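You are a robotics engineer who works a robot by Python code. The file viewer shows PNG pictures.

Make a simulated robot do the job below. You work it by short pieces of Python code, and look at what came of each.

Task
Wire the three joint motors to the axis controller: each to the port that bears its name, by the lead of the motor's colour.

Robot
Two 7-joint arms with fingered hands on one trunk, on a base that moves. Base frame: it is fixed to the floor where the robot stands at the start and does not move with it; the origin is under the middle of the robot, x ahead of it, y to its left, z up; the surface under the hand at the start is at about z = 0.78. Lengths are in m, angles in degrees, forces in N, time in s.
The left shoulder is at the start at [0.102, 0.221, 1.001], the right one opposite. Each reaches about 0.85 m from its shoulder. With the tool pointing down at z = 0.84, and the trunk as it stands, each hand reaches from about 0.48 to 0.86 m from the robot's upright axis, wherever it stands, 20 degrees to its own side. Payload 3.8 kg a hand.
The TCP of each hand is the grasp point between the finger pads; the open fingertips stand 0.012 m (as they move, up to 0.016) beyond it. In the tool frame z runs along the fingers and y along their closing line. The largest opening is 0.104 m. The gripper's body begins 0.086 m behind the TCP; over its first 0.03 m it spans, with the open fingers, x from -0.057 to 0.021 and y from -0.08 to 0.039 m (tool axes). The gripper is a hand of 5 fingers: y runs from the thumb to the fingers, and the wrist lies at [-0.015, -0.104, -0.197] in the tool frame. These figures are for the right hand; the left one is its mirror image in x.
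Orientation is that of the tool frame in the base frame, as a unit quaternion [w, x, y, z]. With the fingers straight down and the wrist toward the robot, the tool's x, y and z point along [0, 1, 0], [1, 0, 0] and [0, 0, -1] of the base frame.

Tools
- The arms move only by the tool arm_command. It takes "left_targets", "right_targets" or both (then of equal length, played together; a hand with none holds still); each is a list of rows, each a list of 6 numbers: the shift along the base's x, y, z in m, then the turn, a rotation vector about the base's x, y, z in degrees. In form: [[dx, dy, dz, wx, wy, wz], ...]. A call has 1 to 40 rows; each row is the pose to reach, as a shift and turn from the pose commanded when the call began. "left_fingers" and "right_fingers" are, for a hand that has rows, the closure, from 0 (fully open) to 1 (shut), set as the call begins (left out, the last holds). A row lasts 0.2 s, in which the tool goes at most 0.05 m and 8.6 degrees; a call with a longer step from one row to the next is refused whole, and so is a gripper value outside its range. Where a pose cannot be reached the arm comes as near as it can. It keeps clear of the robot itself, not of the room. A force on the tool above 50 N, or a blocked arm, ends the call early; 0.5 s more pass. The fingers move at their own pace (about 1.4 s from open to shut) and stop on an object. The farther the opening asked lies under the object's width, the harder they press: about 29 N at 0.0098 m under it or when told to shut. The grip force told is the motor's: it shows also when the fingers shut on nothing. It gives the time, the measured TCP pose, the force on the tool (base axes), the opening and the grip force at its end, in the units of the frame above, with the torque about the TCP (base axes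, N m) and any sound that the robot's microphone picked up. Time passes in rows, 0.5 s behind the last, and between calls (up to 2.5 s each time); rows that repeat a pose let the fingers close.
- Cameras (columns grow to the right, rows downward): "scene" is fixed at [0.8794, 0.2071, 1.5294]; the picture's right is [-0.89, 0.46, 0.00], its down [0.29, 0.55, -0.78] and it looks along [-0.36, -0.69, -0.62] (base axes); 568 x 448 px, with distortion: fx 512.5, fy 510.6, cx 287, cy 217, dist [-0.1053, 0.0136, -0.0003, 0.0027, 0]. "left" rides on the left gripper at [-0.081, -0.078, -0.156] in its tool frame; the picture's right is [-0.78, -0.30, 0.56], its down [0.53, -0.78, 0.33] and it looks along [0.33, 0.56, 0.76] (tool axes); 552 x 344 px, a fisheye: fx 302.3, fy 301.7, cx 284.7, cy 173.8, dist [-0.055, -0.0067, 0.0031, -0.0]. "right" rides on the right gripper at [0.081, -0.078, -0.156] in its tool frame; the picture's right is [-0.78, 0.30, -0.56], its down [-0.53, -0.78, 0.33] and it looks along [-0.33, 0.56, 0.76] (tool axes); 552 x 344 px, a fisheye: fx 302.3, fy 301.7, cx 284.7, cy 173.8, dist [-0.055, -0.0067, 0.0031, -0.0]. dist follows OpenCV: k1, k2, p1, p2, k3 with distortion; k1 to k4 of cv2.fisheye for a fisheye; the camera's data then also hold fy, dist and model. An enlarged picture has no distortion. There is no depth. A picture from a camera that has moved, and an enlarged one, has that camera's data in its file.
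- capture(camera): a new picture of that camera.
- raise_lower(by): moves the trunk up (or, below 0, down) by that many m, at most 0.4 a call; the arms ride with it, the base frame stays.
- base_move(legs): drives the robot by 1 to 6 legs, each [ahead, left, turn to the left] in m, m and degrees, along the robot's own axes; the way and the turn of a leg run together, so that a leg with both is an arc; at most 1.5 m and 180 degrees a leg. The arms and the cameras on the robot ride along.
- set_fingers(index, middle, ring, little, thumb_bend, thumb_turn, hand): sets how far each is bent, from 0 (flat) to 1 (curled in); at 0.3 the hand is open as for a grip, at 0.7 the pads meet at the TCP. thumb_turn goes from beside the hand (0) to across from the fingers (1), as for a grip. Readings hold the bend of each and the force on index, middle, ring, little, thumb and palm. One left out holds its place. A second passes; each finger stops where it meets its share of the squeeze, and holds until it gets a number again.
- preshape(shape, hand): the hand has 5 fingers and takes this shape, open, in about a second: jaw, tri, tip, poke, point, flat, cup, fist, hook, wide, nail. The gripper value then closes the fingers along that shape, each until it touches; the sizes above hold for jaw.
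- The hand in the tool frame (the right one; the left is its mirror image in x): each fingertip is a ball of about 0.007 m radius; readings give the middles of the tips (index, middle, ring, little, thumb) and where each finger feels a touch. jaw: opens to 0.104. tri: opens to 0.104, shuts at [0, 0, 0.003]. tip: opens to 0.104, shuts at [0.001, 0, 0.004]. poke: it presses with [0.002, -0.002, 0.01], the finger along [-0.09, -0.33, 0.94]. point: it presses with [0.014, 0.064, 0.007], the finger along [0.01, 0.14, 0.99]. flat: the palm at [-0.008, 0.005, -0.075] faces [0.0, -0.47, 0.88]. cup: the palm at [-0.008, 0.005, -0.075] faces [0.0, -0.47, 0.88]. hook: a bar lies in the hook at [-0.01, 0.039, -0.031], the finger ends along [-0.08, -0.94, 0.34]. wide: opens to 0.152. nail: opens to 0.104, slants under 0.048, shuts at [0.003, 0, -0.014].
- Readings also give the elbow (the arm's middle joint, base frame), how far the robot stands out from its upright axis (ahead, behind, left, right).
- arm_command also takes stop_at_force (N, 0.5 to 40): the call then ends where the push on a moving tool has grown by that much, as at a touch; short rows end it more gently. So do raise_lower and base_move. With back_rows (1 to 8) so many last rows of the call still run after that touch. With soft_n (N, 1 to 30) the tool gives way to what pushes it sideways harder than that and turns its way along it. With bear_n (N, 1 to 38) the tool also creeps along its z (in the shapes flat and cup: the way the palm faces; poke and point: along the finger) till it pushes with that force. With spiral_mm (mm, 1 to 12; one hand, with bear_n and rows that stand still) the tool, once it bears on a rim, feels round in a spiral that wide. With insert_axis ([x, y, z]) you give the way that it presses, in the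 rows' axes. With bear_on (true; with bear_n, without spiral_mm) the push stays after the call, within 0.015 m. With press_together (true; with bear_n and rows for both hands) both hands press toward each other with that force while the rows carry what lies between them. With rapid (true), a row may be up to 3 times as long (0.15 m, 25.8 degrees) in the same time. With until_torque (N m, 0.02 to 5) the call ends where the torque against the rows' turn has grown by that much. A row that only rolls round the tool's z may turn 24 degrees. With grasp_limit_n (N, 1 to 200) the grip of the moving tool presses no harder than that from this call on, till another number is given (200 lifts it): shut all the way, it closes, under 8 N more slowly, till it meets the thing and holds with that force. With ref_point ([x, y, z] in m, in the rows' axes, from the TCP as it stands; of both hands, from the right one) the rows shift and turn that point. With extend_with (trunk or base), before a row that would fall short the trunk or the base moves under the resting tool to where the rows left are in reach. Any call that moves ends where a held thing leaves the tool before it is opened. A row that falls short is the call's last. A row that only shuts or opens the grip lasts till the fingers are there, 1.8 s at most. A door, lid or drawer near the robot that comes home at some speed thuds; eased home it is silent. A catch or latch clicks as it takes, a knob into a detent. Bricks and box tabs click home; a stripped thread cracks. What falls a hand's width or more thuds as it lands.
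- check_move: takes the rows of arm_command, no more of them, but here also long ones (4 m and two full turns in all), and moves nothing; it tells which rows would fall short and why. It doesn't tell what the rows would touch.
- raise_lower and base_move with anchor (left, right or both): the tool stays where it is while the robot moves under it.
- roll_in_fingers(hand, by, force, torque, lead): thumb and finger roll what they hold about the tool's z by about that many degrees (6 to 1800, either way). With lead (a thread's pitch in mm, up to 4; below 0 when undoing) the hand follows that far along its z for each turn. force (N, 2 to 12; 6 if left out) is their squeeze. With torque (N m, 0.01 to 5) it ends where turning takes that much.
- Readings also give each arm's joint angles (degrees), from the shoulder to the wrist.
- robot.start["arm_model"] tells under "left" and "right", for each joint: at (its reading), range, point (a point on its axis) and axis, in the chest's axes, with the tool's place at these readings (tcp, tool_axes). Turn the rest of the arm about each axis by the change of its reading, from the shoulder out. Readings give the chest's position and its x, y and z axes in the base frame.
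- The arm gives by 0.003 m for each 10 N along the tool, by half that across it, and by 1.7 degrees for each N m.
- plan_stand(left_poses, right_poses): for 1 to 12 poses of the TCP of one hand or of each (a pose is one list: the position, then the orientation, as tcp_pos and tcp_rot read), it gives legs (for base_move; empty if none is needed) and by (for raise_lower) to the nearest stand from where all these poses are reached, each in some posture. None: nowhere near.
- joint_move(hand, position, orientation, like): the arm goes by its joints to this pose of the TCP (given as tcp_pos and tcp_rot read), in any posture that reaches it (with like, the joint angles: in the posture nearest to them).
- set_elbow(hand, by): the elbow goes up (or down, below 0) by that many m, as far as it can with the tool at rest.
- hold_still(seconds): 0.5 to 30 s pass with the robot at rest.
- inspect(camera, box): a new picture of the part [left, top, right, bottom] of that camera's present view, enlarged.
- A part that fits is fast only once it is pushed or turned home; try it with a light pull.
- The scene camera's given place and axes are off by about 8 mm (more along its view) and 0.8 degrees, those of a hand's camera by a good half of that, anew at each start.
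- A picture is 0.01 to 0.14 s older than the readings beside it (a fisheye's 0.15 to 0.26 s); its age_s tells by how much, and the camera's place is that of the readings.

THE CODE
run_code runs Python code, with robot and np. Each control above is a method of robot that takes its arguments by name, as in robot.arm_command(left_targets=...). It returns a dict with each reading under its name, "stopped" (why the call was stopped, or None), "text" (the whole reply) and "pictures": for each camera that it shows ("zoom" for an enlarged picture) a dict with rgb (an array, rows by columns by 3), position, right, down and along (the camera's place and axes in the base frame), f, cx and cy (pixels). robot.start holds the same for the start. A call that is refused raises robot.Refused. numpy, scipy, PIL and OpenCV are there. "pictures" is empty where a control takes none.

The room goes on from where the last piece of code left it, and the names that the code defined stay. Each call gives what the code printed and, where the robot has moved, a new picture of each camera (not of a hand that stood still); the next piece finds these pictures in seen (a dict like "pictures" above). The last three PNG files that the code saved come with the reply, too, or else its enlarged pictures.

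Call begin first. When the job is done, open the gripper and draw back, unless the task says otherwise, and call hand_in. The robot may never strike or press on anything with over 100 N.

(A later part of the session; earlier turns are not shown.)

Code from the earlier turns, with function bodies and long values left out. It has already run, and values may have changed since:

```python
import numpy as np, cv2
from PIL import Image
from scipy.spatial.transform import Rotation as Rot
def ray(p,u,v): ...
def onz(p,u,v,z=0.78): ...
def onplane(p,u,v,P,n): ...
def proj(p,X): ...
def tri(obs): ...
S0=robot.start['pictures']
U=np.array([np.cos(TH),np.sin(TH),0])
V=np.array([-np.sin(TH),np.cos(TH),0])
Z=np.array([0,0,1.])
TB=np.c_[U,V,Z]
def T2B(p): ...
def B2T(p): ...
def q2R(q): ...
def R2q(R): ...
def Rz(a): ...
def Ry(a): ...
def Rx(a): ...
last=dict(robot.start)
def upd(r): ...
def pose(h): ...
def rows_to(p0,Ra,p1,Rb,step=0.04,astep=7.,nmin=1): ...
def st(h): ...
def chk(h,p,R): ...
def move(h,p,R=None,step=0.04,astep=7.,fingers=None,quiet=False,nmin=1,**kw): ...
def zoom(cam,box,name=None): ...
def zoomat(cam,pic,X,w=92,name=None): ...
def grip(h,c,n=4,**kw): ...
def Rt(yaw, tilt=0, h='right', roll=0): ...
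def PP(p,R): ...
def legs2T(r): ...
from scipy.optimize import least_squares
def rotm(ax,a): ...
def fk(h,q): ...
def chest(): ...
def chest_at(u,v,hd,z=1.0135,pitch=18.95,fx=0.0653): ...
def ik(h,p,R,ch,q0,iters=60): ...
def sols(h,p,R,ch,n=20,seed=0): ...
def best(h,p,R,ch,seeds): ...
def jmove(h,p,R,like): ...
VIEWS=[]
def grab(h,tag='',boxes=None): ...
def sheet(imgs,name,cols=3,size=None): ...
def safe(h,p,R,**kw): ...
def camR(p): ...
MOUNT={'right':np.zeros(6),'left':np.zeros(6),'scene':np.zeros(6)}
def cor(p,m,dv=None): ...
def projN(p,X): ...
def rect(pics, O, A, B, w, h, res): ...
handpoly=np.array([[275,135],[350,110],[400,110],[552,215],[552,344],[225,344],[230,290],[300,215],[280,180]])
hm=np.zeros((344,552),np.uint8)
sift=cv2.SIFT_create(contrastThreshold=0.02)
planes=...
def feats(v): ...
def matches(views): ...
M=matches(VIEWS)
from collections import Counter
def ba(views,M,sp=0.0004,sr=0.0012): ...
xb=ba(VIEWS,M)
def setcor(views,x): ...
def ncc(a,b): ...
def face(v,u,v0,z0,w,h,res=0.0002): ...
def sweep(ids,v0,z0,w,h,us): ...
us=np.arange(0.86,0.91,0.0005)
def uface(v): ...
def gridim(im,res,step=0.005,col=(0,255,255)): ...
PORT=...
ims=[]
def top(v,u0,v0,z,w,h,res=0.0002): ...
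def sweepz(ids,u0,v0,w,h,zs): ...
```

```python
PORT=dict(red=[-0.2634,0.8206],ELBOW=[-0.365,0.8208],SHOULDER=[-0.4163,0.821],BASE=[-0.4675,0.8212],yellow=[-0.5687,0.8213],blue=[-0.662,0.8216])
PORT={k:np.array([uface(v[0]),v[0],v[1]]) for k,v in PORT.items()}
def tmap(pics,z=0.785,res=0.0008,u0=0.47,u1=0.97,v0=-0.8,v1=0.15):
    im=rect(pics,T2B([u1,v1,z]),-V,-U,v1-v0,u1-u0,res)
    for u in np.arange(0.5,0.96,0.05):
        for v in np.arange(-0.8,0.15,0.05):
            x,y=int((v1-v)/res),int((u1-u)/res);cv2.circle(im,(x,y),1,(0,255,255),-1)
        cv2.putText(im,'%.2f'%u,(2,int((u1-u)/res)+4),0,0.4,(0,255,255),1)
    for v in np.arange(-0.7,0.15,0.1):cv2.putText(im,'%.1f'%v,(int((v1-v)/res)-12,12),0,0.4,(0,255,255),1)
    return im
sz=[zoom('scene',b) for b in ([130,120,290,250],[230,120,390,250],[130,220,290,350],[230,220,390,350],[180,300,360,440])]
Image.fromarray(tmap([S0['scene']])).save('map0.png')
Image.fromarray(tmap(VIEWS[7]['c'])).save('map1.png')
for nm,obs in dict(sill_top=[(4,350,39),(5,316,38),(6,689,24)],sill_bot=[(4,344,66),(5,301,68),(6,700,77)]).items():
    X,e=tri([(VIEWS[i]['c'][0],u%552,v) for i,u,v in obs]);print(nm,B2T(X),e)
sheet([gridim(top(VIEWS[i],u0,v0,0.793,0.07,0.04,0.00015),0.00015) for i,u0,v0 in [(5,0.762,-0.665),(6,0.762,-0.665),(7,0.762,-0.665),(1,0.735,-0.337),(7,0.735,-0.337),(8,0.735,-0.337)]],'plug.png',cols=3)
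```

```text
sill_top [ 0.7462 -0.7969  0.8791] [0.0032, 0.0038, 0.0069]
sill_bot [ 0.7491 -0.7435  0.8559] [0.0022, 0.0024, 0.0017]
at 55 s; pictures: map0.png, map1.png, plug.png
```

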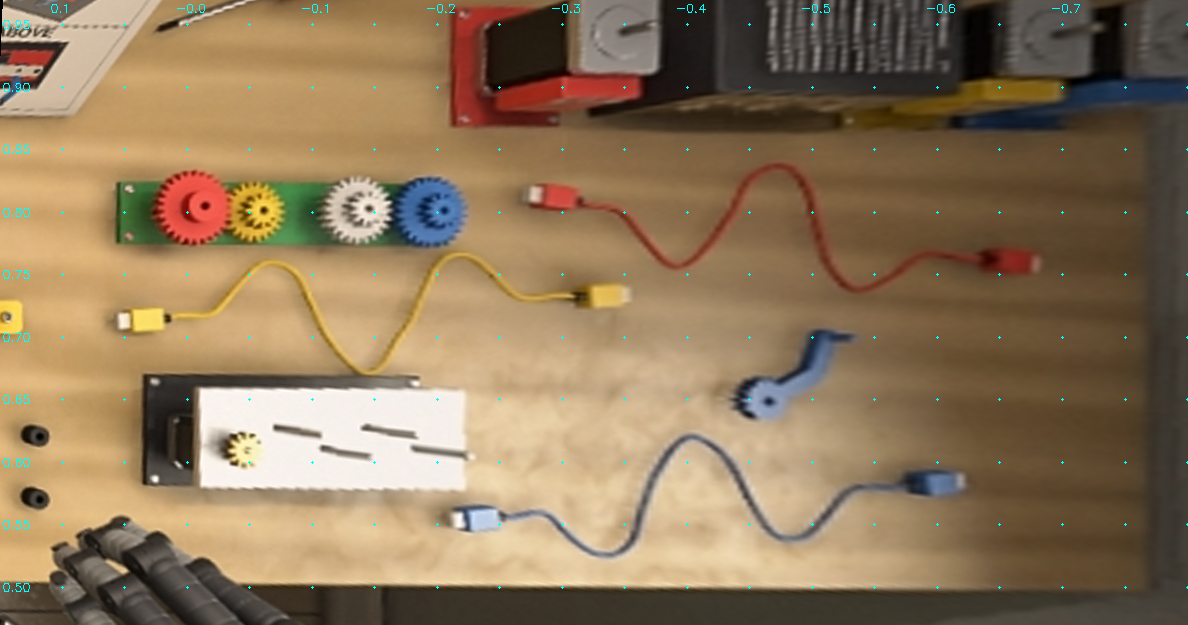

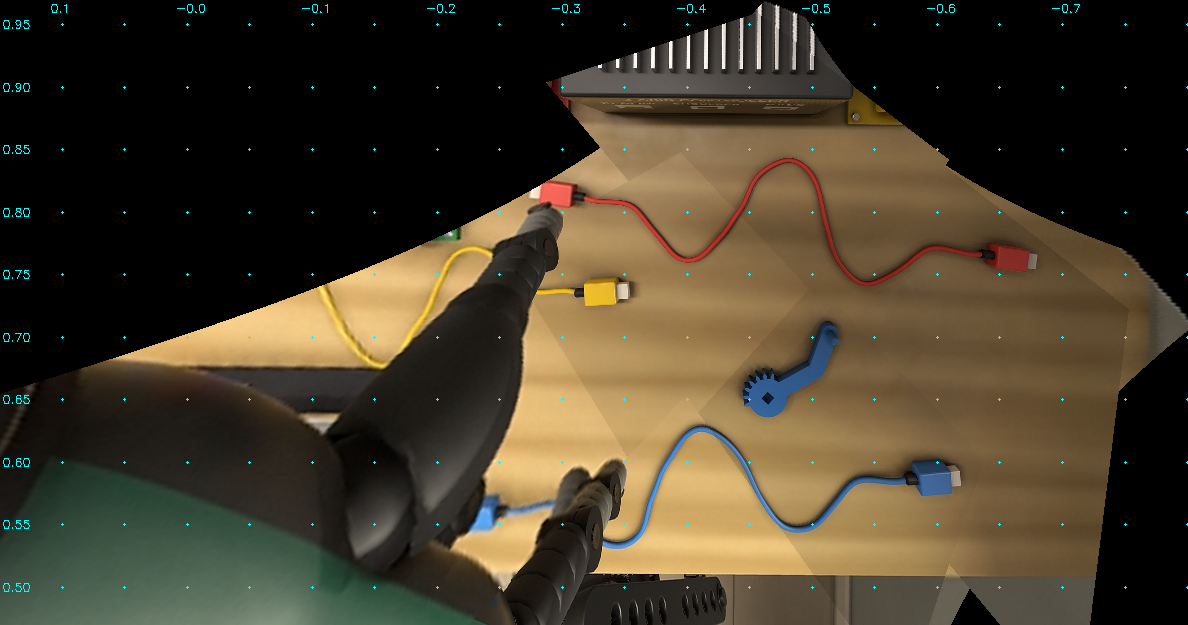

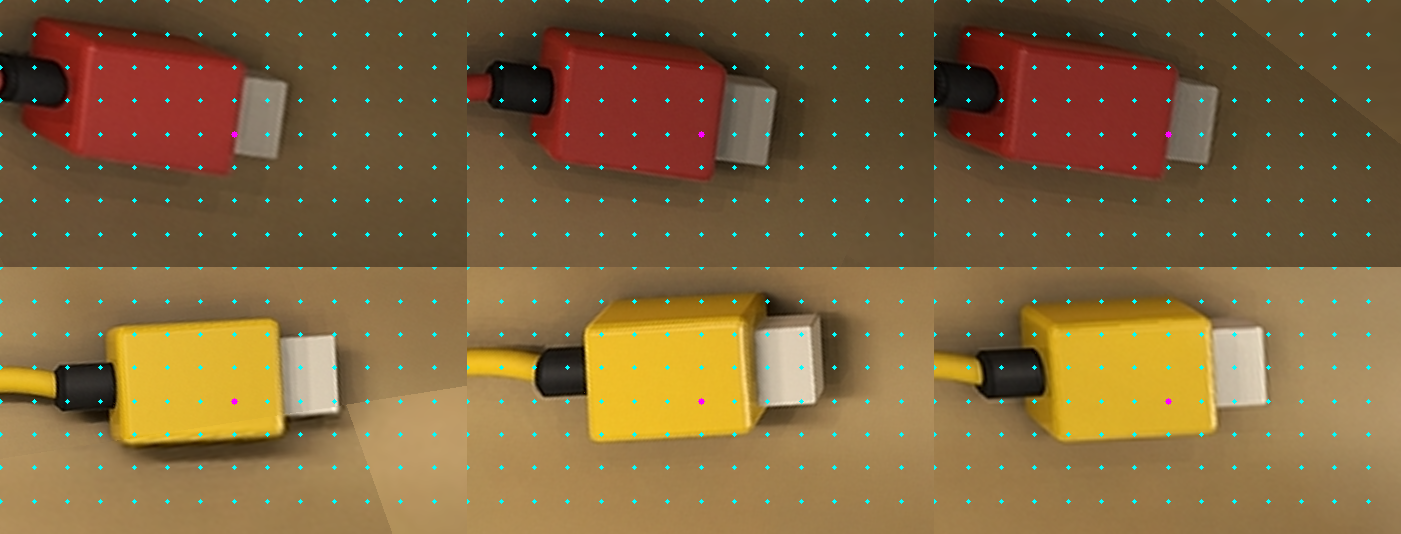

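```python
G=np.array([0.0005,-0.0005,0.0038]);TILT=15
def gp(c,yaw,back=0.001,tilt=None,h='right'):
    # TCP pose for a pinch whose ball centres are at c (table coords), plug direction given by yaw
    R=Rt(yaw,TILT if tilt is None else tilt,h);d=TB@Rz(yaw)@np.array([0,1.,0])
    return T2B(c)-back*d-R@G,R
upd(robot.preshape(shape='tip',hand='right'));grip('right',0.65)
p,R=gp([0.816,-0.2971,0.7885+0.09],-7.3)
safe('right',p,R)
p,R=gp([0.816,-0.2971,0.7885+0.035],-7.3)
safe('right',p,R,step=0.02)
def look(h,X,w=92):
    full=cor(robot.capture(camera=h)['pictures'][h],MOUNT[h])
    H,Wd=full['rgb'].shape[:2];u,v=proj(full,X)
    l=np.clip(u-w/2,0,Wd-w);t=np.clip(v-w/2,0,H-w)
    return full,cor(zoom(h,[l,t,l+w,t+w]),MOUNT[h])
f,z=look('right',T2B([0.816,-0.2971,0.79]),110)
sheet([z['rgb'],gridim(top([f,z],0.816,-0.2971,0.793,0.07,0.06,0.00012),0.00012)],'z1.png',cols=2)
```

```text
right c 0.65 w 0.0364 g 0.1 ff [0.1, 0.0, 0.0, 0.1, 0.0, 0.0] bend [0.56, 0.93, 0.95, 0.96, 0.57, 1.0] 
  tips [[-0.0004, 0.0248, 0.0047], [-0.0095, -0.0033, -0.0469], [-0.0255, -0.0066, -0.0549], [-0.0361, -0.0079, -0.062], [0.0002, -0.0263, 0.0027]]
right T [ 0.8164 -0.2987  0.8838] x [0.1276 0.9573 0.2594] z [ 0.0312  0.2576 -0.9658] F [ 0.2  0.1 -0.1] w 0.0365 g 0.1 elb [ 0.547  -0.6293  1.1473] J [123.9, 73.2, -124.9, 117.6, -126.9, 57.0, -86.5]
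right T [ 0.8165 -0.302   0.8275] x [0.1184 0.959  0.2575] z [ 0.0332  0.2553 -0.9663] F [0.  0.2 0.2] w 0.0365 g 0.0 elb [ 0.5507 -0.6227  1.1303] J [113.5, 72.1, -123.3, 115.3, -136.0, 52.1, -81.0]
at 62 s; pictures: scene, right, z1.png
```

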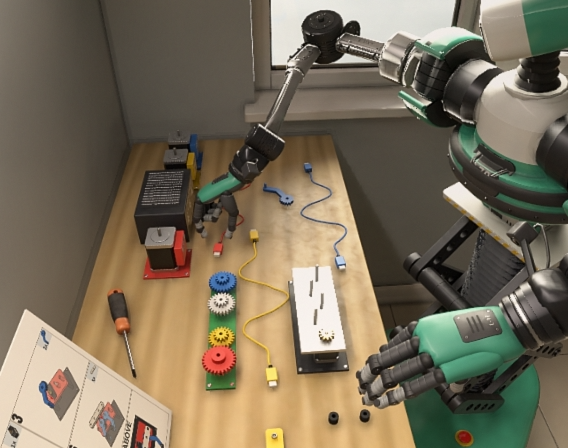

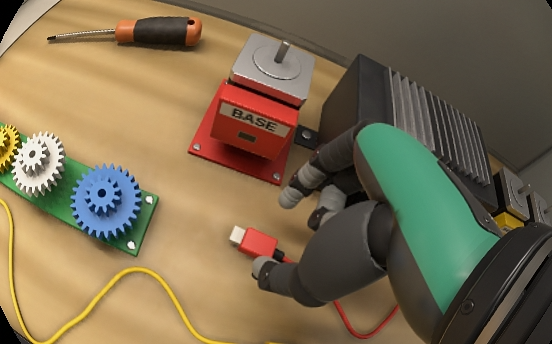

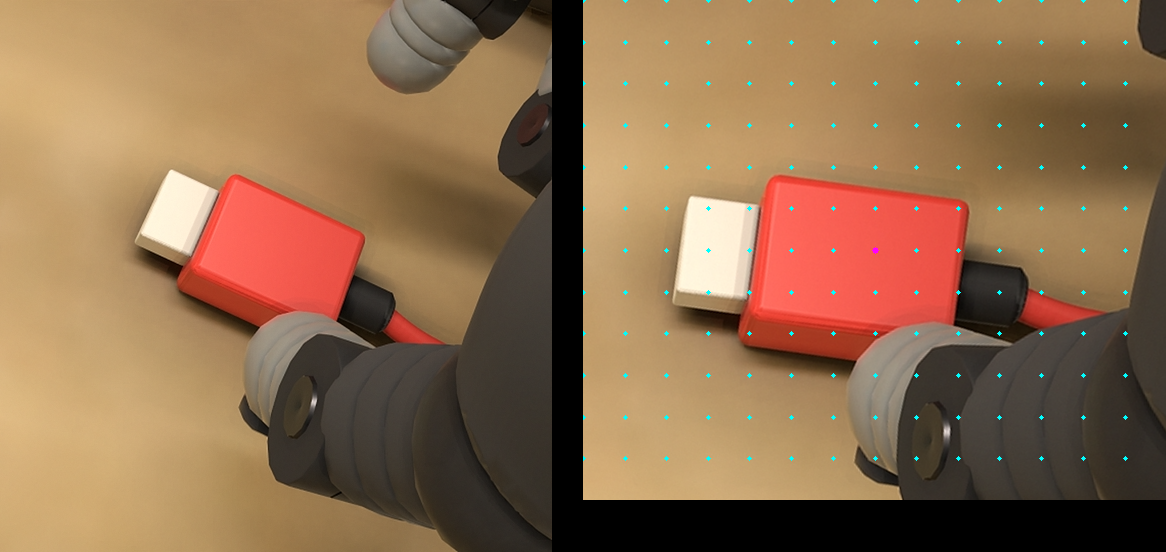

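```python
for k in range(3):
    upd(robot.hold_still(seconds=0.6));st('right')
    f=robot.capture(camera='right')['pictures']['right'];p,R=pose('right');print('   cam in tool',R.T@(f['position']-p),R.T@f['along'])
for k in range(3):
    upd(robot.arm_command(right_targets=[[0,0,0.002*(-1)**k,0,0,0]]*2));st('right')
    f=robot.capture(camera='right')['pictures']['right'];p,R=pose('right');print('   cam in tool',R.T@(f['position']-p),R.T@f['along'])
f,z=look('right',T2B([0.816,-0.2971,0.79]),110)
sheet([z['rgb'],gridim(top([f,z],0.816,-0.2971,0.793,0.07,0.06,0.00012),0.00012)],'z1.png',cols=2)
```

```text
right T [ 0.8167 -0.3019  0.827 ] x [0.1184 0.959  0.2575] z [ 0.0332  0.2553 -0.9663] F [-0.3  1.   1. ] w 0.0365 g 0.0 elb [ 0.5507 -0.6227  1.1303] J [113.4, 72.0, -123.3, 115.3, -136.1, 52.0, -81.0]
   cam in tool [ 0.0838 -0.0778 -0.1556] [-0.3349  0.5542  0.762 ]
right T [ 0.8166 -0.3018  0.827 ] x [0.1184 0.959  0.2575] z [ 0.0332  0.2553 -0.9663] F [0.1 0.5 0.4] w 0.0365 g 0.0 elb [ 0.5507 -0.6227  1.1303] J [113.4, 72.0, -123.3, 115.3, -136.1, 52.0, -81.0]
   cam in tool [ 0.0838 -0.0777 -0.1556] [-0.3348  0.5542  0.7621]
right T [ 0.8167 -0.3019  0.827 ] x [0.1184 0.959  0.2575] z [ 0.0332  0.2553 -0.9663] F [ 0.5 -0.4  0.5] w 0.0365 g 0.0 elb [ 0.5507 -0.6227  1.1303] J [113.4, 72.0, -123.3, 115.3, -136.1, 52.0, -81.0]
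   cam in tool [ 0.0839 -0.0777 -0.1556] [-0.3349  0.5542  0.762 ]
right T [ 0.8153 -0.3004  0.8291] x [0.1188 0.9591 0.2568] z [ 0.0304  0.255  -0.9665] F [-0.7 -0.9 -0.6] w 0.0365 g 0.1 elb [ 0.5507 -0.6227  1.1303] J [113.6, 72.0, -123.2, 115.5, -135.9, 52.4, -81.0]
   cam in tool [ 0.0825 -0.0768 -0.1552] [-0.3341  0.5563  0.7609]
right T [ 0.8166 -0.3009  0.8266] x [0.1184 0.959  0.2575] z [ 0.0332  0.2553 -0.9663] F [-0.3  0.5 -0.1] w 0.0365 g 0.0 elb [ 0.5507 -0.6227  1.1303] J [113.3, 71.9, -123.3, 115.1, -136.1, 51.9, -80.9]
   cam in tool [ 0.0808 -0.0772 -0.155 ] [-0.3337  0.5541  0.7627]
right T [ 0.8169 -0.301   0.8276] x [0.1184 0.959  0.2575] z [ 0.0332  0.2553 -0.9663] F [-0.3 -0.8  0. ] w 0.0365 g 0.0 elb [ 0.5507 -0.6227  1.1303] J [113.4, 72.0, -123.1, 115.2, -135.9, 52.1, -81.2]
   cam in tool [ 0.0827 -0.0779 -0.1571] [-0.3332  0.5562  0.7614]
at 65 s; pictures: scene, z1.png
```

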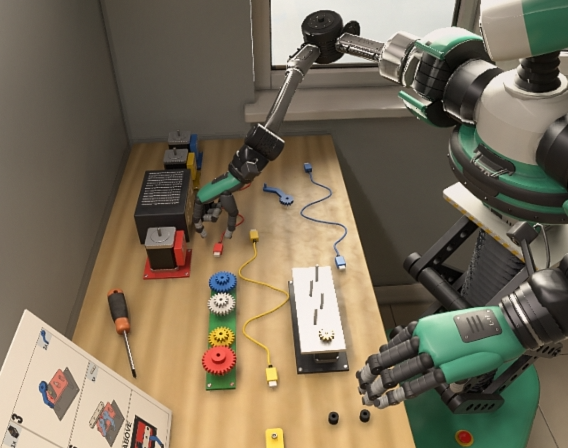

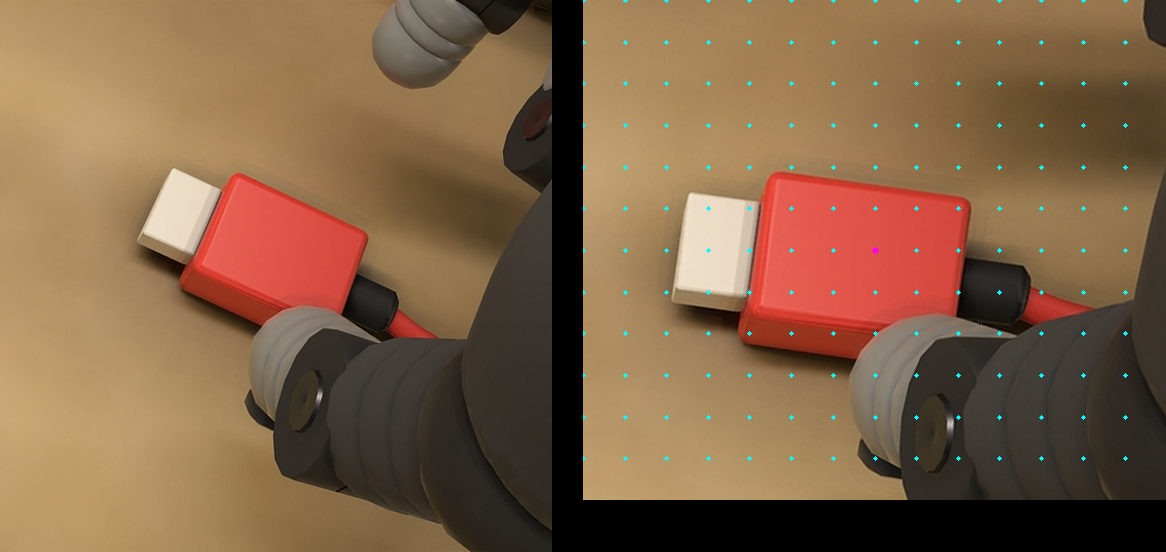

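```python
EST={}
CAMT={'right':np.array([0.0815,-0.0778,-0.1556]),'left':np.array([-0.0815,-0.0778,-0.1556])}
def meas(h): return np.array(last[h+'_tcp_pos'],float),q2R(last[h+'_tcp_rot'])
def reset(h): p,R=meas(h);EST[h]=[p,R,0.7e-3**2,0.1**2]
def pose(h):
    if h not in EST: reset(h)
    pm,Rm=meas(h)
    if np.linalg.norm(pm-EST[h][0])>0.005: reset(h)
    return EST[h][0].copy(),EST[h][1].copy()
def filt(h,row):
    e=EST[h];d=np.array(row[:3]);a=np.linalg.norm(row[3:])
    e[0]=e[0]+d;e[1]=Rot.from_rotvec(row[3:],degrees=True).as_matrix()@e[1]
    e[2]+=(0.08e-3+0.004*np.linalg.norm(d)+1e-5*a)**2;e[3]+=(0.02+0.5*np.linalg.norm(d)+0.003*a)**2
    pm,Rm=meas(h)
    if np.linalg.norm(pm-e[0])>0.0045: reset(h);return
    k=e[2]/(e[2]+0.7e-3**2);e[0]=e[0]+k*(pm-e[0]);e[2]*=1-k
    k=e[3]/(e[3]+0.1**2);e[1]=Rot.from_rotvec(k*Rot.from_matrix(Rm@e[1].T).as_rotvec()).as_matrix()@e[1];e[3]*=1-k
def cmd(h,rows,fingers=None,**kw):
    pose(h)
    if fingers is not None: kw[h+'_fingers']=fingers
    r=upd(robot.arm_command(**{h+'_targets':[list(map(float,x)) for x in rows]},**kw))
    if r['stopped']: print('STOPPED',r['stopped']);reset(h)
    elif 'bear_n' in kw or 'soft_n' in kw: reset(h)
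    else: filt(h,rows[-1])
    return r
def move(h,p,R=None,step=0.04,astep=7.,fingers=None,quiet=False,nmin=1,**kw):
    p0,Ra=pose(h)
    if R is None:R=Ra
    r=cmd(h,rows_to(p0,Ra,p,R,step,astep,nmin),fingers,**kw)
    if not quiet: st(h)
    return r
def jmove(h,p,R,like):
    r=upd(robot.joint_move(hand=h,position=list(map(float,p)),orientation=R2q(R),like=list(map(float,like))))
    if r['stopped']:print('STOPPED',r['stopped'])
    reset(h);st(h);return r
EST['right']=[T2B([0.8164,-0.3011,0.8272]),meas('right')[1],0.35e-3**2,0.06**2]
p,R=gp([0.8162,-0.2962,0.7885+0.008],-7.3)
move('right',p,R,step=0.01,fingers=0.68)
p,R=gp([0.8162,-0.2962,0.7885-0.004],-7.3)
r=move('right',p,R,step=0.001,stop_at_force=2.5)
print(r['text'])
f,z=look('right',T2B([0.816,-0.2971,0.79]),110)
sheet([z['rgb'],gridim(top([f,z],0.816,-0.2971,0.793,0.07,0.06,0.00012),0.00012)],'z1.png',cols=2)
```

```text
right T [ 0.8166 -0.2985  0.8004] x [0.1213 0.9584 0.2584] z [ 0.033   0.2563 -0.966 ] F [ 0.6 -0.2  0.1] w 0.0341 g 0.0 elb [ 0.5594 -0.6147  1.1237] J [109.5, 69.9, -123.6, 113.3, -140.0, 50.0, -77.1]
STOPPED stopped in row 13 (right hand): the force on the tool changed by as much as was asked; the commanded pose now lies on the row's line, as far along as the tool got
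right T [ 0.8161 -0.2985  0.7918] x [0.1249 0.9583 0.2569] z [ 0.0312  0.255  -0.9664] F [-0.8 -0.1  0.7] w 0.0349 g 0.0 elb [ 0.5617 -0.61    1.1232] J [108.1, 69.3, -123.5, 112.6, -141.4, 49.6, -75.5]
time: 69.0
left_tcp_pos: [0.5978, -0.025, 1.0236]
left_tcp_rot: [0.109, 0.828, 0.546, 0.072]
left_force: [0.7, -0.3, 0.0]
left_wrist_torque: [0.02, -0.01, -0.03]
left_grip_width: 0.1039
left_grasp_force: 0.1
left_shape: jaw
left_bend: [0.3, 0.3, 0.3, 0.3, 0.3, 0.97]
left_finger forces: [0.0, 0.1, 0.0, 0.0, 0.0, 0.0]
left_fingertips: [[-0.006, 0.0578, 0.0031], [0.0106, 0.0581, 0.0038], [0.0285, 0.06, 0.0006], [0.0439, 0.0571, -0.0187], [0.0001, -0.0588, 0.0017]]
left_joint angles: [108.3, 88.6, -86.1, 123.9, -96.2, 49.4, -163.4]
left_elbow: [0.1821, 0.2146, 1.1275]
right_tcp_pos: [0.6325, -0.5959, 0.7918]
right_tcp_rot: [-0.065, 0.861, 0.491, 0.112]
right_force: [-0.8, 0.2, 0.7]
right_wrist_torque: [0.01, 0.04, -0.02]
right_grip_width: 0.0349
right_grasp_force: 0.0
right_shape: tip
right_bend: [0.57, 0.93, 0.95, 0.96, 0.57, 1.0]
right_finger forces: [0.0, 0.0, 0.0, 0.1, 0.9, 0.0]
right_fingertips: [[-0.0004, 0.0243, 0.0037], [-0.0095, -0.0033, -0.0469], [-0.025, -0.007, -0.0551], [-0.0367, -0.0082, -0.0608], [0.0, -0.0237, 0.0032]]
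right_touch: [-, -, -, -, [-0.0048, -0.0265, 0.0112]]
right_joint angles: [108.1, 69.3, -123.5, 112.6, -141.4, 49.6, -75.5]
right_elbow: [0.276, -0.782, 1.1232]
right joints allow a turn about the tool's z of: [290.0, -40.0]
trunk travel left (down, up): [-0.2, 0.256]
robot x, y, heading: [0.0913, -0.2964, 0.1]
stands out: [0.586, 0.37, 0.578, 0.56]
chest position: [0.1105, -0.2987, 1.1249]
chest axes: [[0.9851, 0.0, -0.1722], [0.0, 1.0, -0.0001], [0.1722, 0.0001, 0.9851]]
stopped in row 13 (right hand): the force on the tool changed by as much as was asked; the commanded pose now lies on the row's line, as far along as the tool got
at 69 s; pictures: scene, right, z1.png
```

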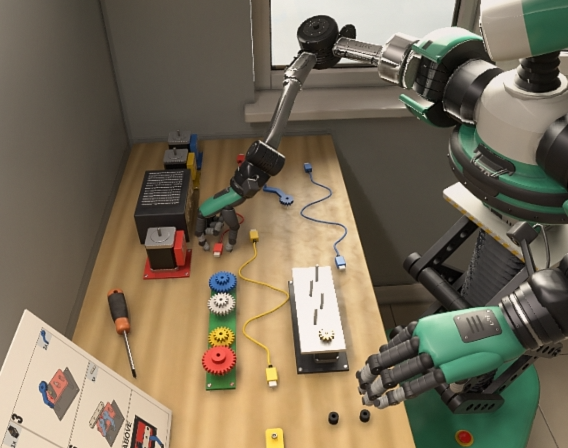

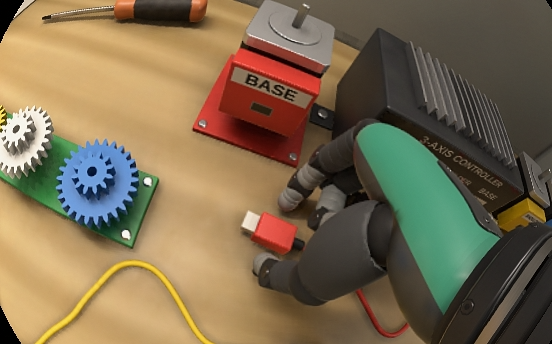

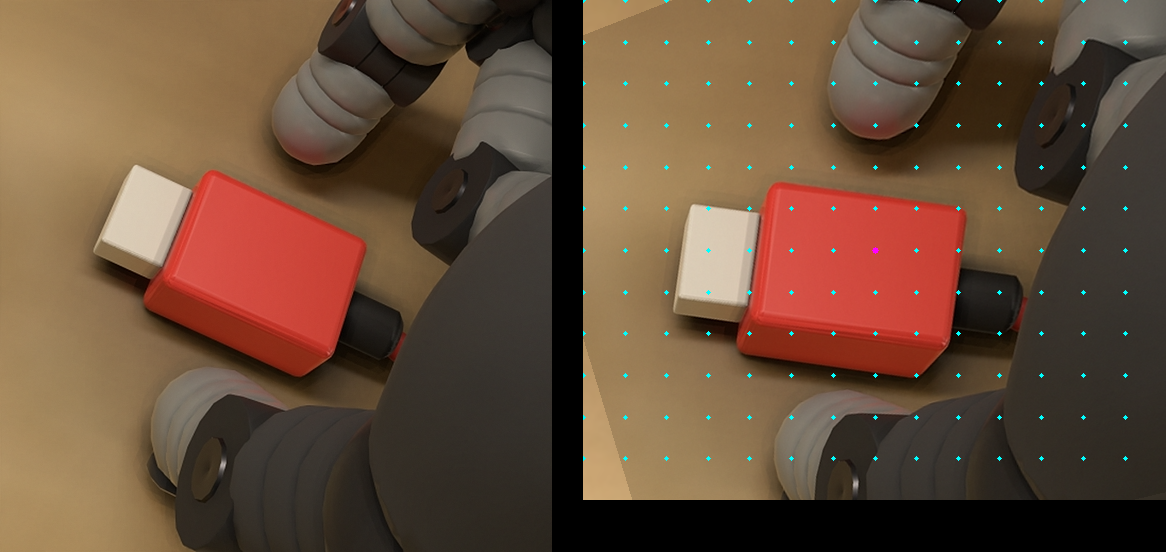

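```python
def tips(h):
    print('  w',last[h+'_grip_width'],'g',last[h+'_grasp_force'],'ff',last[h+'_finger forces'],'idx',last[h+'_fingertips'][0],'th',last[h+'_fingertips'][4],'touch',last.get(h+'_touch'))
cmd('right',[[0,0,0.0003,0,0,0]]*4,fingers=1.0,grasp_limit_n=6);tips('right');st('right')
cmd('right',[[0,0,0,0,0,0]]*3,fingers=1.0,grasp_limit_n=200);tips('right');st('right')
p,R=pose('right');move('right',p+[0,0,0.032],R,step=0.008);tips('right')
def hand_pic(h='right',w=92,box=None):
    # zoom on the pinch, camera given in the tool frame (no reading noise)
    z=zoom(h,box or ([225,180,225+w,180+w] if h=='right' else [552-225-w,180,552-225,180+w]))
    q=dict(z);q.update(position=CAMT[h].copy(),right=CR[h][:,0],down=CR[h][:,1],along=CR[h][:,2])
    return cor(q,MOUNT[h]),cor(z,MOUNT[h])
Rs=[v['pose'][1].T@camR(v['full']) for v in VIEWS];ps=[v['pose'][1].T@(v['full']['position']-v['pose'][0]) for v in VIEWS]
print(np.mean(ps,0),np.std(ps,0));CRr=Rot.from_matrix(Rs).mean().as_matrix();print(CRr)
Mx=np.diag([-1,1,1.]);CR={'right':CRr,'left':Mx@CRr@Mx}
zt,zw=hand_pic();Image.fromarray(zt['rgb']).save('z1.png')
```

```text
w 0.0152 g 3.1 ff [2.7, 0.1, 0.1, 0.0, 3.9, 0.1] idx [0.0009, 0.0133, 0.0043] th [0.0, -0.0166, 0.0038] touch [[0.0006, 0.0076, 0.0035], None, None, None, [-0.0008, -0.0113, 0.006]]
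right T [ 0.8161 -0.2985  0.7919] x [0.1249 0.9583 0.2569] z [ 0.0312  0.255  -0.9664] F [-0.3  0.5  0.4] w 0.0152 g 3.1 elb [ 0.5617 -0.61    1.1232] J [108.1, 69.3, -123.5, 112.6, -141.4, 49.7, -75.4]
  w 0.0124 g 12.4 ff [12.1, 0.0, 0.0, 0.0, 13.2, 0.0] idx [0.0027, 0.0136, 0.0043] th [0.0008, -0.014, 0.0033] touch [[0.0017, 0.0091, 0.0047], None, None, None, [0.0009, -0.0096, 0.0046]]
right T [ 0.8161 -0.2985  0.7919] x [0.1249 0.9583 0.2569] z [ 0.0312  0.255  -0.9664] F [-0.2  0.5  1. ] w 0.0124 g 12.4 elb [ 0.5617 -0.61    1.1232] J [108.1, 69.3, -123.5, 112.6, -141.5, 49.6, -75.4]
right T [ 0.8158 -0.2989  0.8236] x [0.1249 0.9583 0.2569] z [ 0.0312  0.255  -0.9664] F [-0.4 -0.1  0. ] w 0.012 g 13.2 elb [ 0.5545 -0.6198  1.1267] J [111.3, 71.6, -121.6, 115.2, -137.0, 52.8, -79.9]
  w 0.012 g 13.2 ff [12.3, 0.0, 0.0, 0.0, 12.3, 0.0] idx [0.0027, 0.0136, 0.0043] th [0.0008, -0.014, 0.0033] touch [[0.0014, 0.0097, 0.004], None, None, None, [0.0014, -0.0092, 0.0037]]
[ 0.0818 -0.0777 -0.1556] [0.0012 0.001  0.0007]
[[-0.7762 -0.5345 -0.3344]
 [ 0.2957 -0.7771  0.5556]
 [-0.5568  0.3324  0.7612]]
at 74 s; pictures: scene, right, z1.png
```

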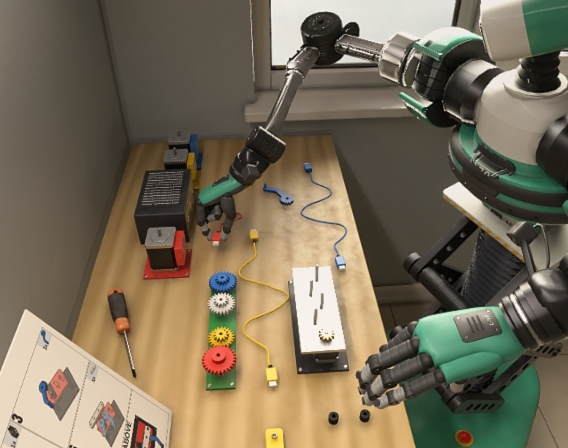

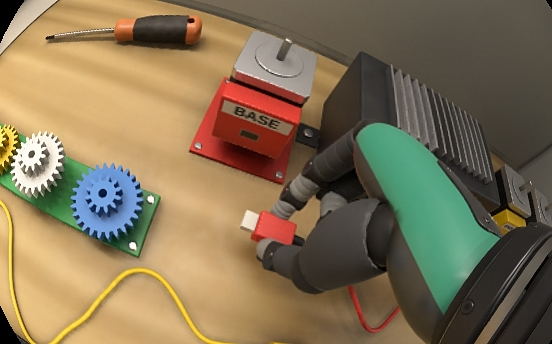

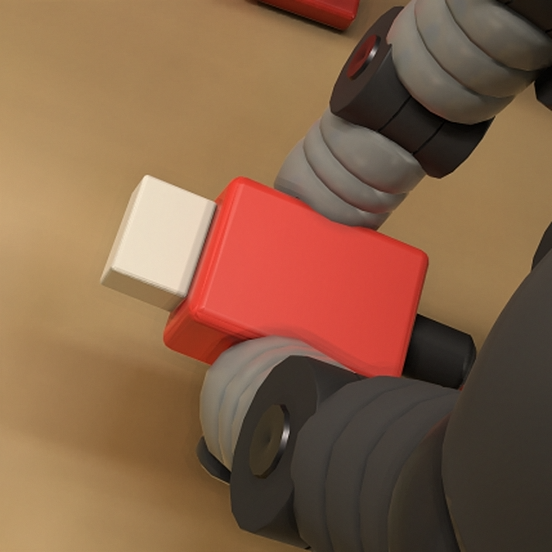

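```python
from scipy.ndimage import map_coordinates
from scipy.spatial import ConvexHull
DIM=dict(L=0.024,W=0.018,H=0.012,tl=0.009,tw=0.012,th=0.006)
def boxes(D): return [((-D['L']/2,D['L']/2),D['W']/2,D['H']/2,0.001),((D['L']/2,D['L']/2+D['tl']),D['tw']/2,D['th']/2,0.0004)]
EDG=[(a,b) for a in range(8) for b in range(a+1,8) if bin(a^b).count('1')==1]
def corners(bx):
    (x0,x1),w,hh,r=bx;return np.array([[x,y,z] for x in (x0+r,x1-r) for y in (-w+r,w-r) for z in (-hh+r,hh-r)])
def pj(p,X): return np.c_[projN(p,X)]
def sil(p,c,R,D):
    out=[]
    for bi,bx in enumerate(boxes(D)):
        C=corners(bx)@R.T+c;uv=pj(p,C);hv=ConvexHull(uv).vertices
        for a,b in zip(hv,np.roll(hv,-1)):
            if bi==1 and a<4 and b<4: continue
            out.append((bi,a,b))
    return out
def samp(p,c,R,D,S):
    bx=boxes(D);Cs=[corners(b)@R.T+c for b in bx];uvs=[pj(p,C) for C in Cs];P=[];N=[]
    cam=np.c_[p['right'],p['down'],p['along']]
    for bi,a,b,t in S:
        A,B=uvs[bi][a],uvs[bi][b];d=(B-A)/np.linalg.norm(B-A);n=np.array([d[1],-d[0]])
        dep=(Cs[bi][a]-p['position'])@cam[:,2]
        P.append(A+(B-A)*t+n*bx[bi][3]*p['f']/dep);N.append(n)
    return np.array(P),np.array(N)
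def visible(p,c,R,D,occ):
    S=[]
    for bi,a,b in sil(p,c,R,D):
        Cc=corners(boxes(D)[bi]);n=max(4,int(np.linalg.norm(Cc[a]-Cc[b])/0.0006))
        S+=[(bi,a,b,t) for t in np.linspace(0.1,0.9,n)]
    P,N=samp(p,c,R,D,S);keep=[]
    hull=[pj(p,corners(b[:3]+(0,))@R.T+c) for b in boxes(D)];hull=[h[ConvexHull(h).vertices].astype(np.float32) for h in hull]
    camx=(R.T@(p['position']-c))[0]
    for s_,q in zip(S,P):
        q=(float(q[0]),float(q[1]))
        if s_[0]==0 and cv2.pointPolygonTest(hull[1],q,True)>-3: continue
        if s_[0]==1 and camx<D['L']/2 and cv2.pointPolygonTest(hull[0],q,True)>-3: continue
        if any(cv2.pointPolygonTest(np.array(o,np.float32),q,False)>0 for o in occ): continue
        keep.append(s_)
    return keep
def edges(p,P,N,rng):
    if 'lab' not in p: p['lab']=cv2.GaussianBlur(cv2.cvtColor(p['rgb'],cv2.COLOR_RGB2LAB).astype(float),(0,0),1.0)
    ts=np.arange(-rng,rng+0.01,0.5);X=P[:,None]+N[:,None]*ts[None,:,None]
    prof=np.stack([map_coordinates(p['lab'][...,k],[X[...,1],X[...,0]],order=1,mode='nearest') for k in range(3)],-1)
    g=np.linalg.norm(np.gradient(prof,axis=1)*[0.6,1,1],axis=2)
    k=(g*np.exp(-0.5*(ts/rng/1.0)**2)).argmax(1);return P+N*ts[k][:,None],g[np.arange(len(k)),k]
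def fitplug(pics,c0,R0_,D=None,fitD=False,occ=None,prior=None,rngs=(14,10,6,4,3),shift=False):
    D=dict(D or DIM);c=np.array(c0,float);R=R0_.copy();keys=list(D);occ=occ or [[] for _ in pics]
    for rng in rngs:
        data=[]
        for p,oc in zip(pics,occ):
            S=visible(p,c,R,D,oc);P,N=samp(p,c,R,D,S);E,g=edges(p,P,N,max(2.5,rng*min(1,p['f']/np.linalg.norm(c-p['position'])/9000)));data.append((S,E,g>1.0))
        def un(x):
            D2=dict(D)
            if fitD:
                for k,kk in enumerate(keys):D2[kk]=D[kk]+x[6+k]*1e-3
            return c+x[:3]*1e-3,R@Rot.from_rotvec(x[3:6],degrees=True).as_matrix(),D2
        def res(x):
            c2,R2,D2=un(x);out=[]
            for p,(S,E,ok) in zip(pics,data):
                P,N=samp(p,c2,R2,D2,S);e=((P-E)*N).sum(1)[ok]/1.2;out.append(np.sign(e)*np.sqrt(np.log1p(e*e)))
            out.append(x*0.05)
            if prior: out.append(prior(c2,R2))
            return np.concatenate(out)
        s=least_squares(res,np.zeros(12 if fitD else 6),diff_step=None,max_nfev=15);c,R,D=un(s.x)
    try: sd=np.sqrt(np.diag(np.linalg.inv(s.jac.T@s.jac)))
    except Exception: sd=None
    return c,R,D,sd
def draw(p,c,R,D=None,col=(0,255,0)):
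    im=p['rgb'].copy()
    for bx in boxes(D or DIM):
        uv=pj(p,corners(bx[:3]+(0,))@R.T+c)
        for a,b in EDG: cv2.line(im,tuple((uv[a]*16).astype(int).tolist()),tuple((uv[b]*16).astype(int).tolist()),col,1,cv2.LINE_AA,4)
    return im
def crop(p,X,half=0.028):
    u,v=proj(p,X);s=int(half*p['f']/((X-p['position'])@p['along']));l=int(max(0,u-s));t=int(max(0,v-s))
    q={k:w for k,w in p.items() if k!='lab'};q['rgb']=np.ascontiguousarray(p['rgb'][t:int(v+s),l:int(u+s)]);q['cx']=p['cx']-l;q['cy']=p['cy']-t;return q
def bestzoom(v,X):
    b=None
    for p in v['c'][1:]:
        u,w=proj(p,X);H,Wd=p['rgb'].shape[:2];m=min(u,w,Wd-u,H-w)
        if b is None or m>b[0]:b=(m,p)
    return crop(b[1],X)
c0=T2B([0.816,-0.2971,0.7868]);Rp=TB@Rz(90-7.3)
pics=[bestzoom(VIEWS[i],c0) for i in (1,2,3,8,9)]
c1,R1,D1,sd=fitplug(pics,c0,Rp,fitD=True);print(B2T(c1),Rot.from_matrix(TB.T@R1).as_euler('ZYX',degrees=True),D1,sd)
def flat(c,R): return np.r_[R[2,0]*300,R[2,1]*300]
c2,R2,D2,sd=fitplug([z],T2B([0.815,-0.2955,0.7868]),Rp,D1,prior=flat);print(B2T(c2),Rot.from_matrix(TB.T@R2).as_euler('ZYX',degrees=True),sd)
sheet([cv2.resize(draw(p,c1,R1,D1),(450,450)) for p in pics]+[cv2.resize(draw(z,c2,R2,D1),(450,450))],'fit.png')
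```

```text
[ 0.8158 -0.297   0.787 ] [82.198  -0.4761 -0.2479] {'L': np.float64(0.024499989314651742), 'W': np.float64(0.01773200124043985), 'H': np.float64(0.012049483015631064), 'tl': np.float64(0.008917694129403023), 'tw': np.float64(0.01162937652887149), 'th': np.float64(0.006446229408107786)} [0.0312 0.0408 0.1387 0.4761 0.4936 0.148  0.0697 0.063  0.2632 0.0695 0.1076 0.4248]
[ 0.8154 -0.296   0.7846] [82.0721 -0.0554  0.0141] [0.049  0.0655 0.1714 0.1836 0.1829 0.131 ]
at 74 s; pictures: fit.png
```

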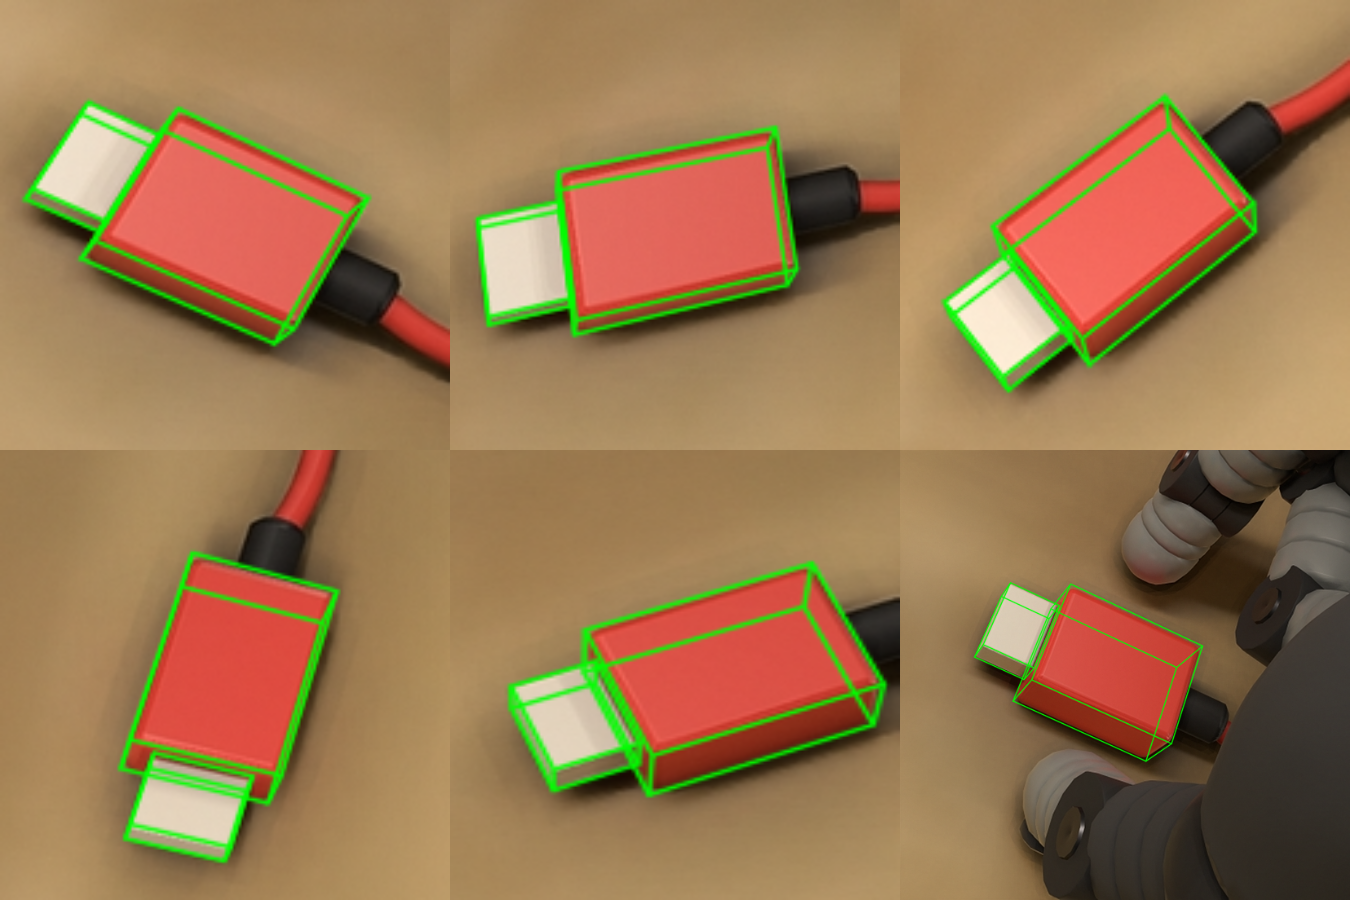

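```python
def totool(z,h='right'):
    q={k:w for k,w in z.items()};q.update(position=CAMT[h].copy(),right=CR[h][:,0],down=CR[h][:,1],along=CR[h][:,2]);return cor(q,MOUNT[h])
def toworld(zt,p,R):
    q=dict(zt);q.update(position=p+R@zt['position'],right=R@zt['right'],down=R@zt['down'],along=R@zt['along']);return q
pn,Rn=pose('right');p_touch=T2B([0.8160,-0.2986,0.7915])
zb=toworld(totool(z),p_touch,Rn);print(B2T(zb['position']),B2T(z['position']))
def flatz(c,R): return np.r_[R[2,0]*600,R[2,1]*600,(c[2]-0.787)/0.00003]
def refit(pics,c,R,D,prior,**kw): return fitplug(pics,c,R,D,prior=prior,**kw)
c2,R2,D2,sd=fitplug([zb],T2B([0.8155,-0.2965,0.787]),R1,D1,fitD=True,prior=flatz);print(B2T(c2),Rot.from_matrix(TB.T@R2).as_euler('ZYX',degrees=True),{k:round(v,5) for k,v in D2.items()},sd)
cb=Rn.T@(c2-p_touch);Rb=Rn.T@R2;print('before, tool',cb)
DIM=D2
OCC=[[(200,365),(235,325),(300,325),(390,365),(552,370),(552,552),(190,552)],[(290,185),(400,200),(395,245),(300,230)]]
Rfl=Rn.T@TB@Rz(90-7.3)   # ideal plug axes in the tool frame
RFL=Rfl.copy()
def inhand(c,R): 
    e=Rot.from_matrix(RFL.T@R).as_euler('ZYX',degrees=True);tip=c+R[:,0]*(DIM['L']/2+DIM['tl'])
    print('centre',c*1000,'yaw,pitch(+ nose down),roll',e.round(1),'tip in plug axes',RFL.T@tip*1000)
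inhand(cb,Rb)
ca,Ra,_,sd=fitplug([zt],cb+[0.001,0,0],Rb@Rz(5),occ=[OCC],rngs=(25,20,14,10,6,4,3));inhand(ca,Ra);print(sd)
sheet([draw(zb,c2,R2),draw(zt,ca,Ra)],'fit.png',cols=2)
```

```text
[ 0.7454 -0.2518  0.9608] [ 0.7469 -0.2522  0.9603]
[ 0.8164 -0.2971  0.787 ] [82.2038  0.0016 -0.0004] {'L': np.float64(0.0258), 'W': np.float64(0.02444), 'H': np.float64(-0.00818), 'tl': np.float64(0.00882), 'tw': np.float64(0.00944), 'th': np.float64(0.0182)} [ 1.5128  1.0705  0.03    0.0954  0.0952  0.2566  1.1714  7.9011 17.8471  1.2473  0.4044  3.6948]
before, tool [0.0004 0.0003 0.0048]
centre [0.3796 0.2552 4.7567] yaw,pitch(+ nose down),roll [-0.5  0.  -0. ] tip in plug axes [23.3067 -0.4372 -4.5006]
centre [-1.918   4.3488 13.6498] yaw,pitch(+ nose down),roll [ 4.   1.  -8.5] tip in plug axes [ 23.3074  -2.7955 -14.0864]
[0.1472 0.1726 0.3037 1.0791 0.4863 0.3859]
at 74 s; pictures: fit.png
```

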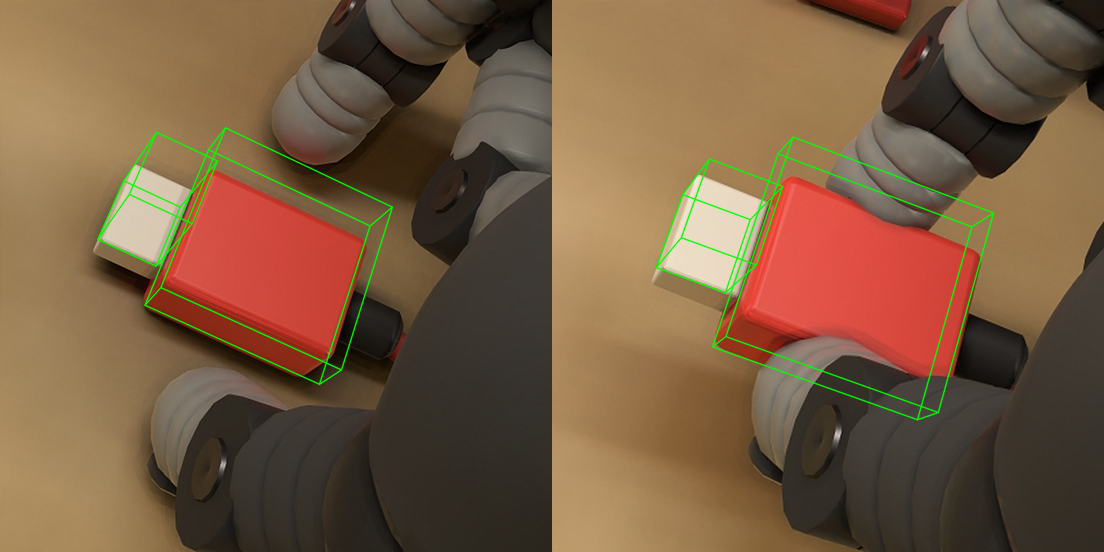

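```python
def enorm(a,b):
    ns=[]
    for bit,ax in ((4,0),(2,1),(1,2)):
        if (a^b)!=bit:
            n=np.zeros(3);n[ax]=1 if a&bit else -1;ns.append(n)
    return ns
def samp(p,c,R,D,S):
    bx=boxes(D);Cs=np.array([corners(b) for b in bx]);o=R.T@(p['position']-c)
    bi=S['bi'];A=Cs[bi,S['a']];B=Cs[bi,S['b']];X=A+(B-A)*S['t'][:,None];d=B-A;d/=np.linalg.norm(d,axis=1)[:,None]
    n=np.cross(d,X-o);n/=np.linalg.norm(n,axis=1)[:,None];n*=np.sign((n*S['bis']).sum(1)+1e-9)[:,None]
    off=np.where(S['inner'][:,None],S['bis'],n)*np.array([b[3] for b in bx])[bi][:,None]
    P=pj(p,(X+off)@R.T+c);Q=pj(p,(X+off+d*0.001)@R.T+c)-P;Q/=np.linalg.norm(Q,axis=1)[:,None]
    return P,np.c_[Q[:,1],-Q[:,0]]
def visible(p,c,R,D,occ):
    L=[];o=R.T@(p['position']-c);bxs=boxes(D)
    for bi,bx in enumerate(bxs):
        Cc=corners(bx)
        for a,b in EDG:
            if bi==1 and a<4 and b<4: continue
            n1,n2=enorm(a,b);w=o-(Cc[a]+Cc[b])/2;w/=np.linalg.norm(w);v1,v2=n1@w,n2@w
            if max(v1,v2)<0.02: continue
            inner=min(v1,v2)>0
            if inner and min(v1,v2)<0.22: inner=False
            n=max(4,int(np.linalg.norm(Cc[a]-Cc[b])/0.0006))
            if (not inner) and min(v1,v2)>0: continue
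            L+=[(bi,a,b,t,inner,(n1+n2)/2**.5) for t in np.linspace(0.12,0.88,n)]
    mk=lambda L:dict(zip(['bi','a','b','t','inner','bis'],[np.array(x) for x in zip(*L)]))
    P,N=samp(p,c,R,D,mk(L));keep=[]
    hull=[pj(p,corners(b[:3]+(0,))@R.T+c) for b in bxs];hull=[h[ConvexHull(h).vertices].astype(np.float32) for h in hull]
    for s_,q in zip(L,P):
        q=(float(q[0]),float(q[1]))
        if s_[0]==0 and not s_[4] and cv2.pointPolygonTest(hull[1],q,True)>-3: continue
        if s_[0]==0 and s_[4] and s_[1]>=4 and s_[2]>=4: continue
        if s_[0]==1 and o[0]<D['L']/2 and cv2.pointPolygonTest(hull[0],q,True)>-3: continue
        if any(cv2.pointPolygonTest(np.array(oc,np.float32),q,False)>0 for oc in occ): continue
        keep.append(s_)
    return mk(keep)
def fitplug(pics,c0,R0_,D=None,fitD=False,occ=None,prior=None,rngs=(14,10,6,4,3),shift=False):
    D=dict(D or DIM);c=np.array(c0,float);R=R0_.copy();keys=list(D);occ=occ or [[] for _ in pics];pics=[p for p in pics]
    for rng in rngs:
        data=[]
        for p,oc in zip(pics,occ):
            S=visible(p,c,R,D,oc);P,N=samp(p,c,R,D,S);E,g=edges(p,P,N,max(2.5,rng*min(1,p['f']/np.linalg.norm(c-p['position'])/9000)));data.append((S,E,g>0.8))
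        nD=6 if fitD else 0
        def un(x):
            D2=dict(D)
            if fitD:
                for k,kk in enumerate(keys):D2[kk]=D[kk]+x[6+k]*1e-3
            return c+x[:3]*1e-3,R@Rot.from_rotvec(x[3:6],degrees=True).as_matrix(),D2
        def res(x):
            c2,R2,D2=un(x);out=[]
            for k,(p,(S,E,ok)) in enumerate(zip(pics,data)):
                P,N=samp(p,c2,R2,D2,S)
                if shift: P=P+x[6+nD+2*k:8+nD+2*k]
                e=(((P-E)*N).sum(1)/np.where(S['inner']&(S['bi']==0),3.,1.2))[ok];out.append(np.sign(e)*np.sqrt(np.log1p(e*e)))
            out.append(x*0.1)
            if fitD: out.append(x[6:12]*2)
            if prior: out.append(prior(c2,R2))
            return np.concatenate(out)
        s=least_squares(res,np.zeros(6+nD+(2*len(pics) if shift else 0)),max_nfev=15);c,R,D=un(s.x)
        if shift:
            pics=[dict(p,cx=p['cx']+s.x[6+nD+2*k],cy=p['cy']+s.x[7+nD+2*k]) for k,p in enumerate(pics)]
    sd=np.sqrt(np.diag(np.linalg.inv(s.jac.T@s.jac)))[:6+nD]
    fitplug.pics=pics;fitplug.cost=2*s.cost/len(s.fun)
    return c,R,D,sd
pics=[bestzoom(VIEWS[i],c0) for i in (1,2,3,8,9)]
DIM=dict(L=0.024,W=0.0175,H=0.012,tl=0.009,tw=0.0115,th=0.006)
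c2,R2,D2,sd=fitplug(pics+[zb],c1,R1,DIM,fitD=True,prior=flatz,shift=True,rngs=(14,10,6,4,3,3));print(B2T(c2),Rot.from_matrix(TB.T@R2).as_euler('ZYX',degrees=True),{k:round(float(v),5) for k,v in D2.items()},sd)
DIM=D2
cb,Rb,_,sd=fitplug([totool(z)],Rn.T@(c2-p_touch),Rn.T@R2);inhand(cb,Rb);print(sd,fitplug.cost)
ca,Ra,_,sd=fitplug([zt],cb+[0.0015,0,0],Rb@Rz(6),occ=[OCC],rngs=(25,20,14,10,6,4,3));inhand(ca,Ra);print(sd,fitplug.cost)
sheet([draw(totool(z),cb,Rb),draw(zt,ca,Ra)],'fit.png',cols=2)
```

```text
[ 0.8156 -0.2935  0.787 ] [82.3127  0.0307 -0.0191] {'L': 0.0239, 'W': 0.01762, 'H': 0.01217, 'tl': 0.00916, 'tw': 0.01171, 'th': 0.00583} [0.4586 0.7801 0.03   0.093  0.0932 0.1152 0.0867 0.0544 0.1947 0.0822 0.0798 0.2145]
centre [ 3.1408 -2.8643  0.1532] yaw,pitch(+ nose down),roll [ -2.   14.7 -14.3] tip in plug axes [23.4889  2.1517 -4.6878]
[0.4567 0.8342 1.1618 3.3978 2.3057 0.2924] 0.281346664678899
centre [ 2.2723 -2.5818  4.3778] yaw,pitch(+ nose down),roll [ -1.    8.2 -49.6] tip in plug axes [24.2154  2.2262 -6.668 ]
[0.0937 0.1153 0.2382 2.3398 0.6218 0.3505] 0.3681167829339352
at 74 s; pictures: fit.png
```

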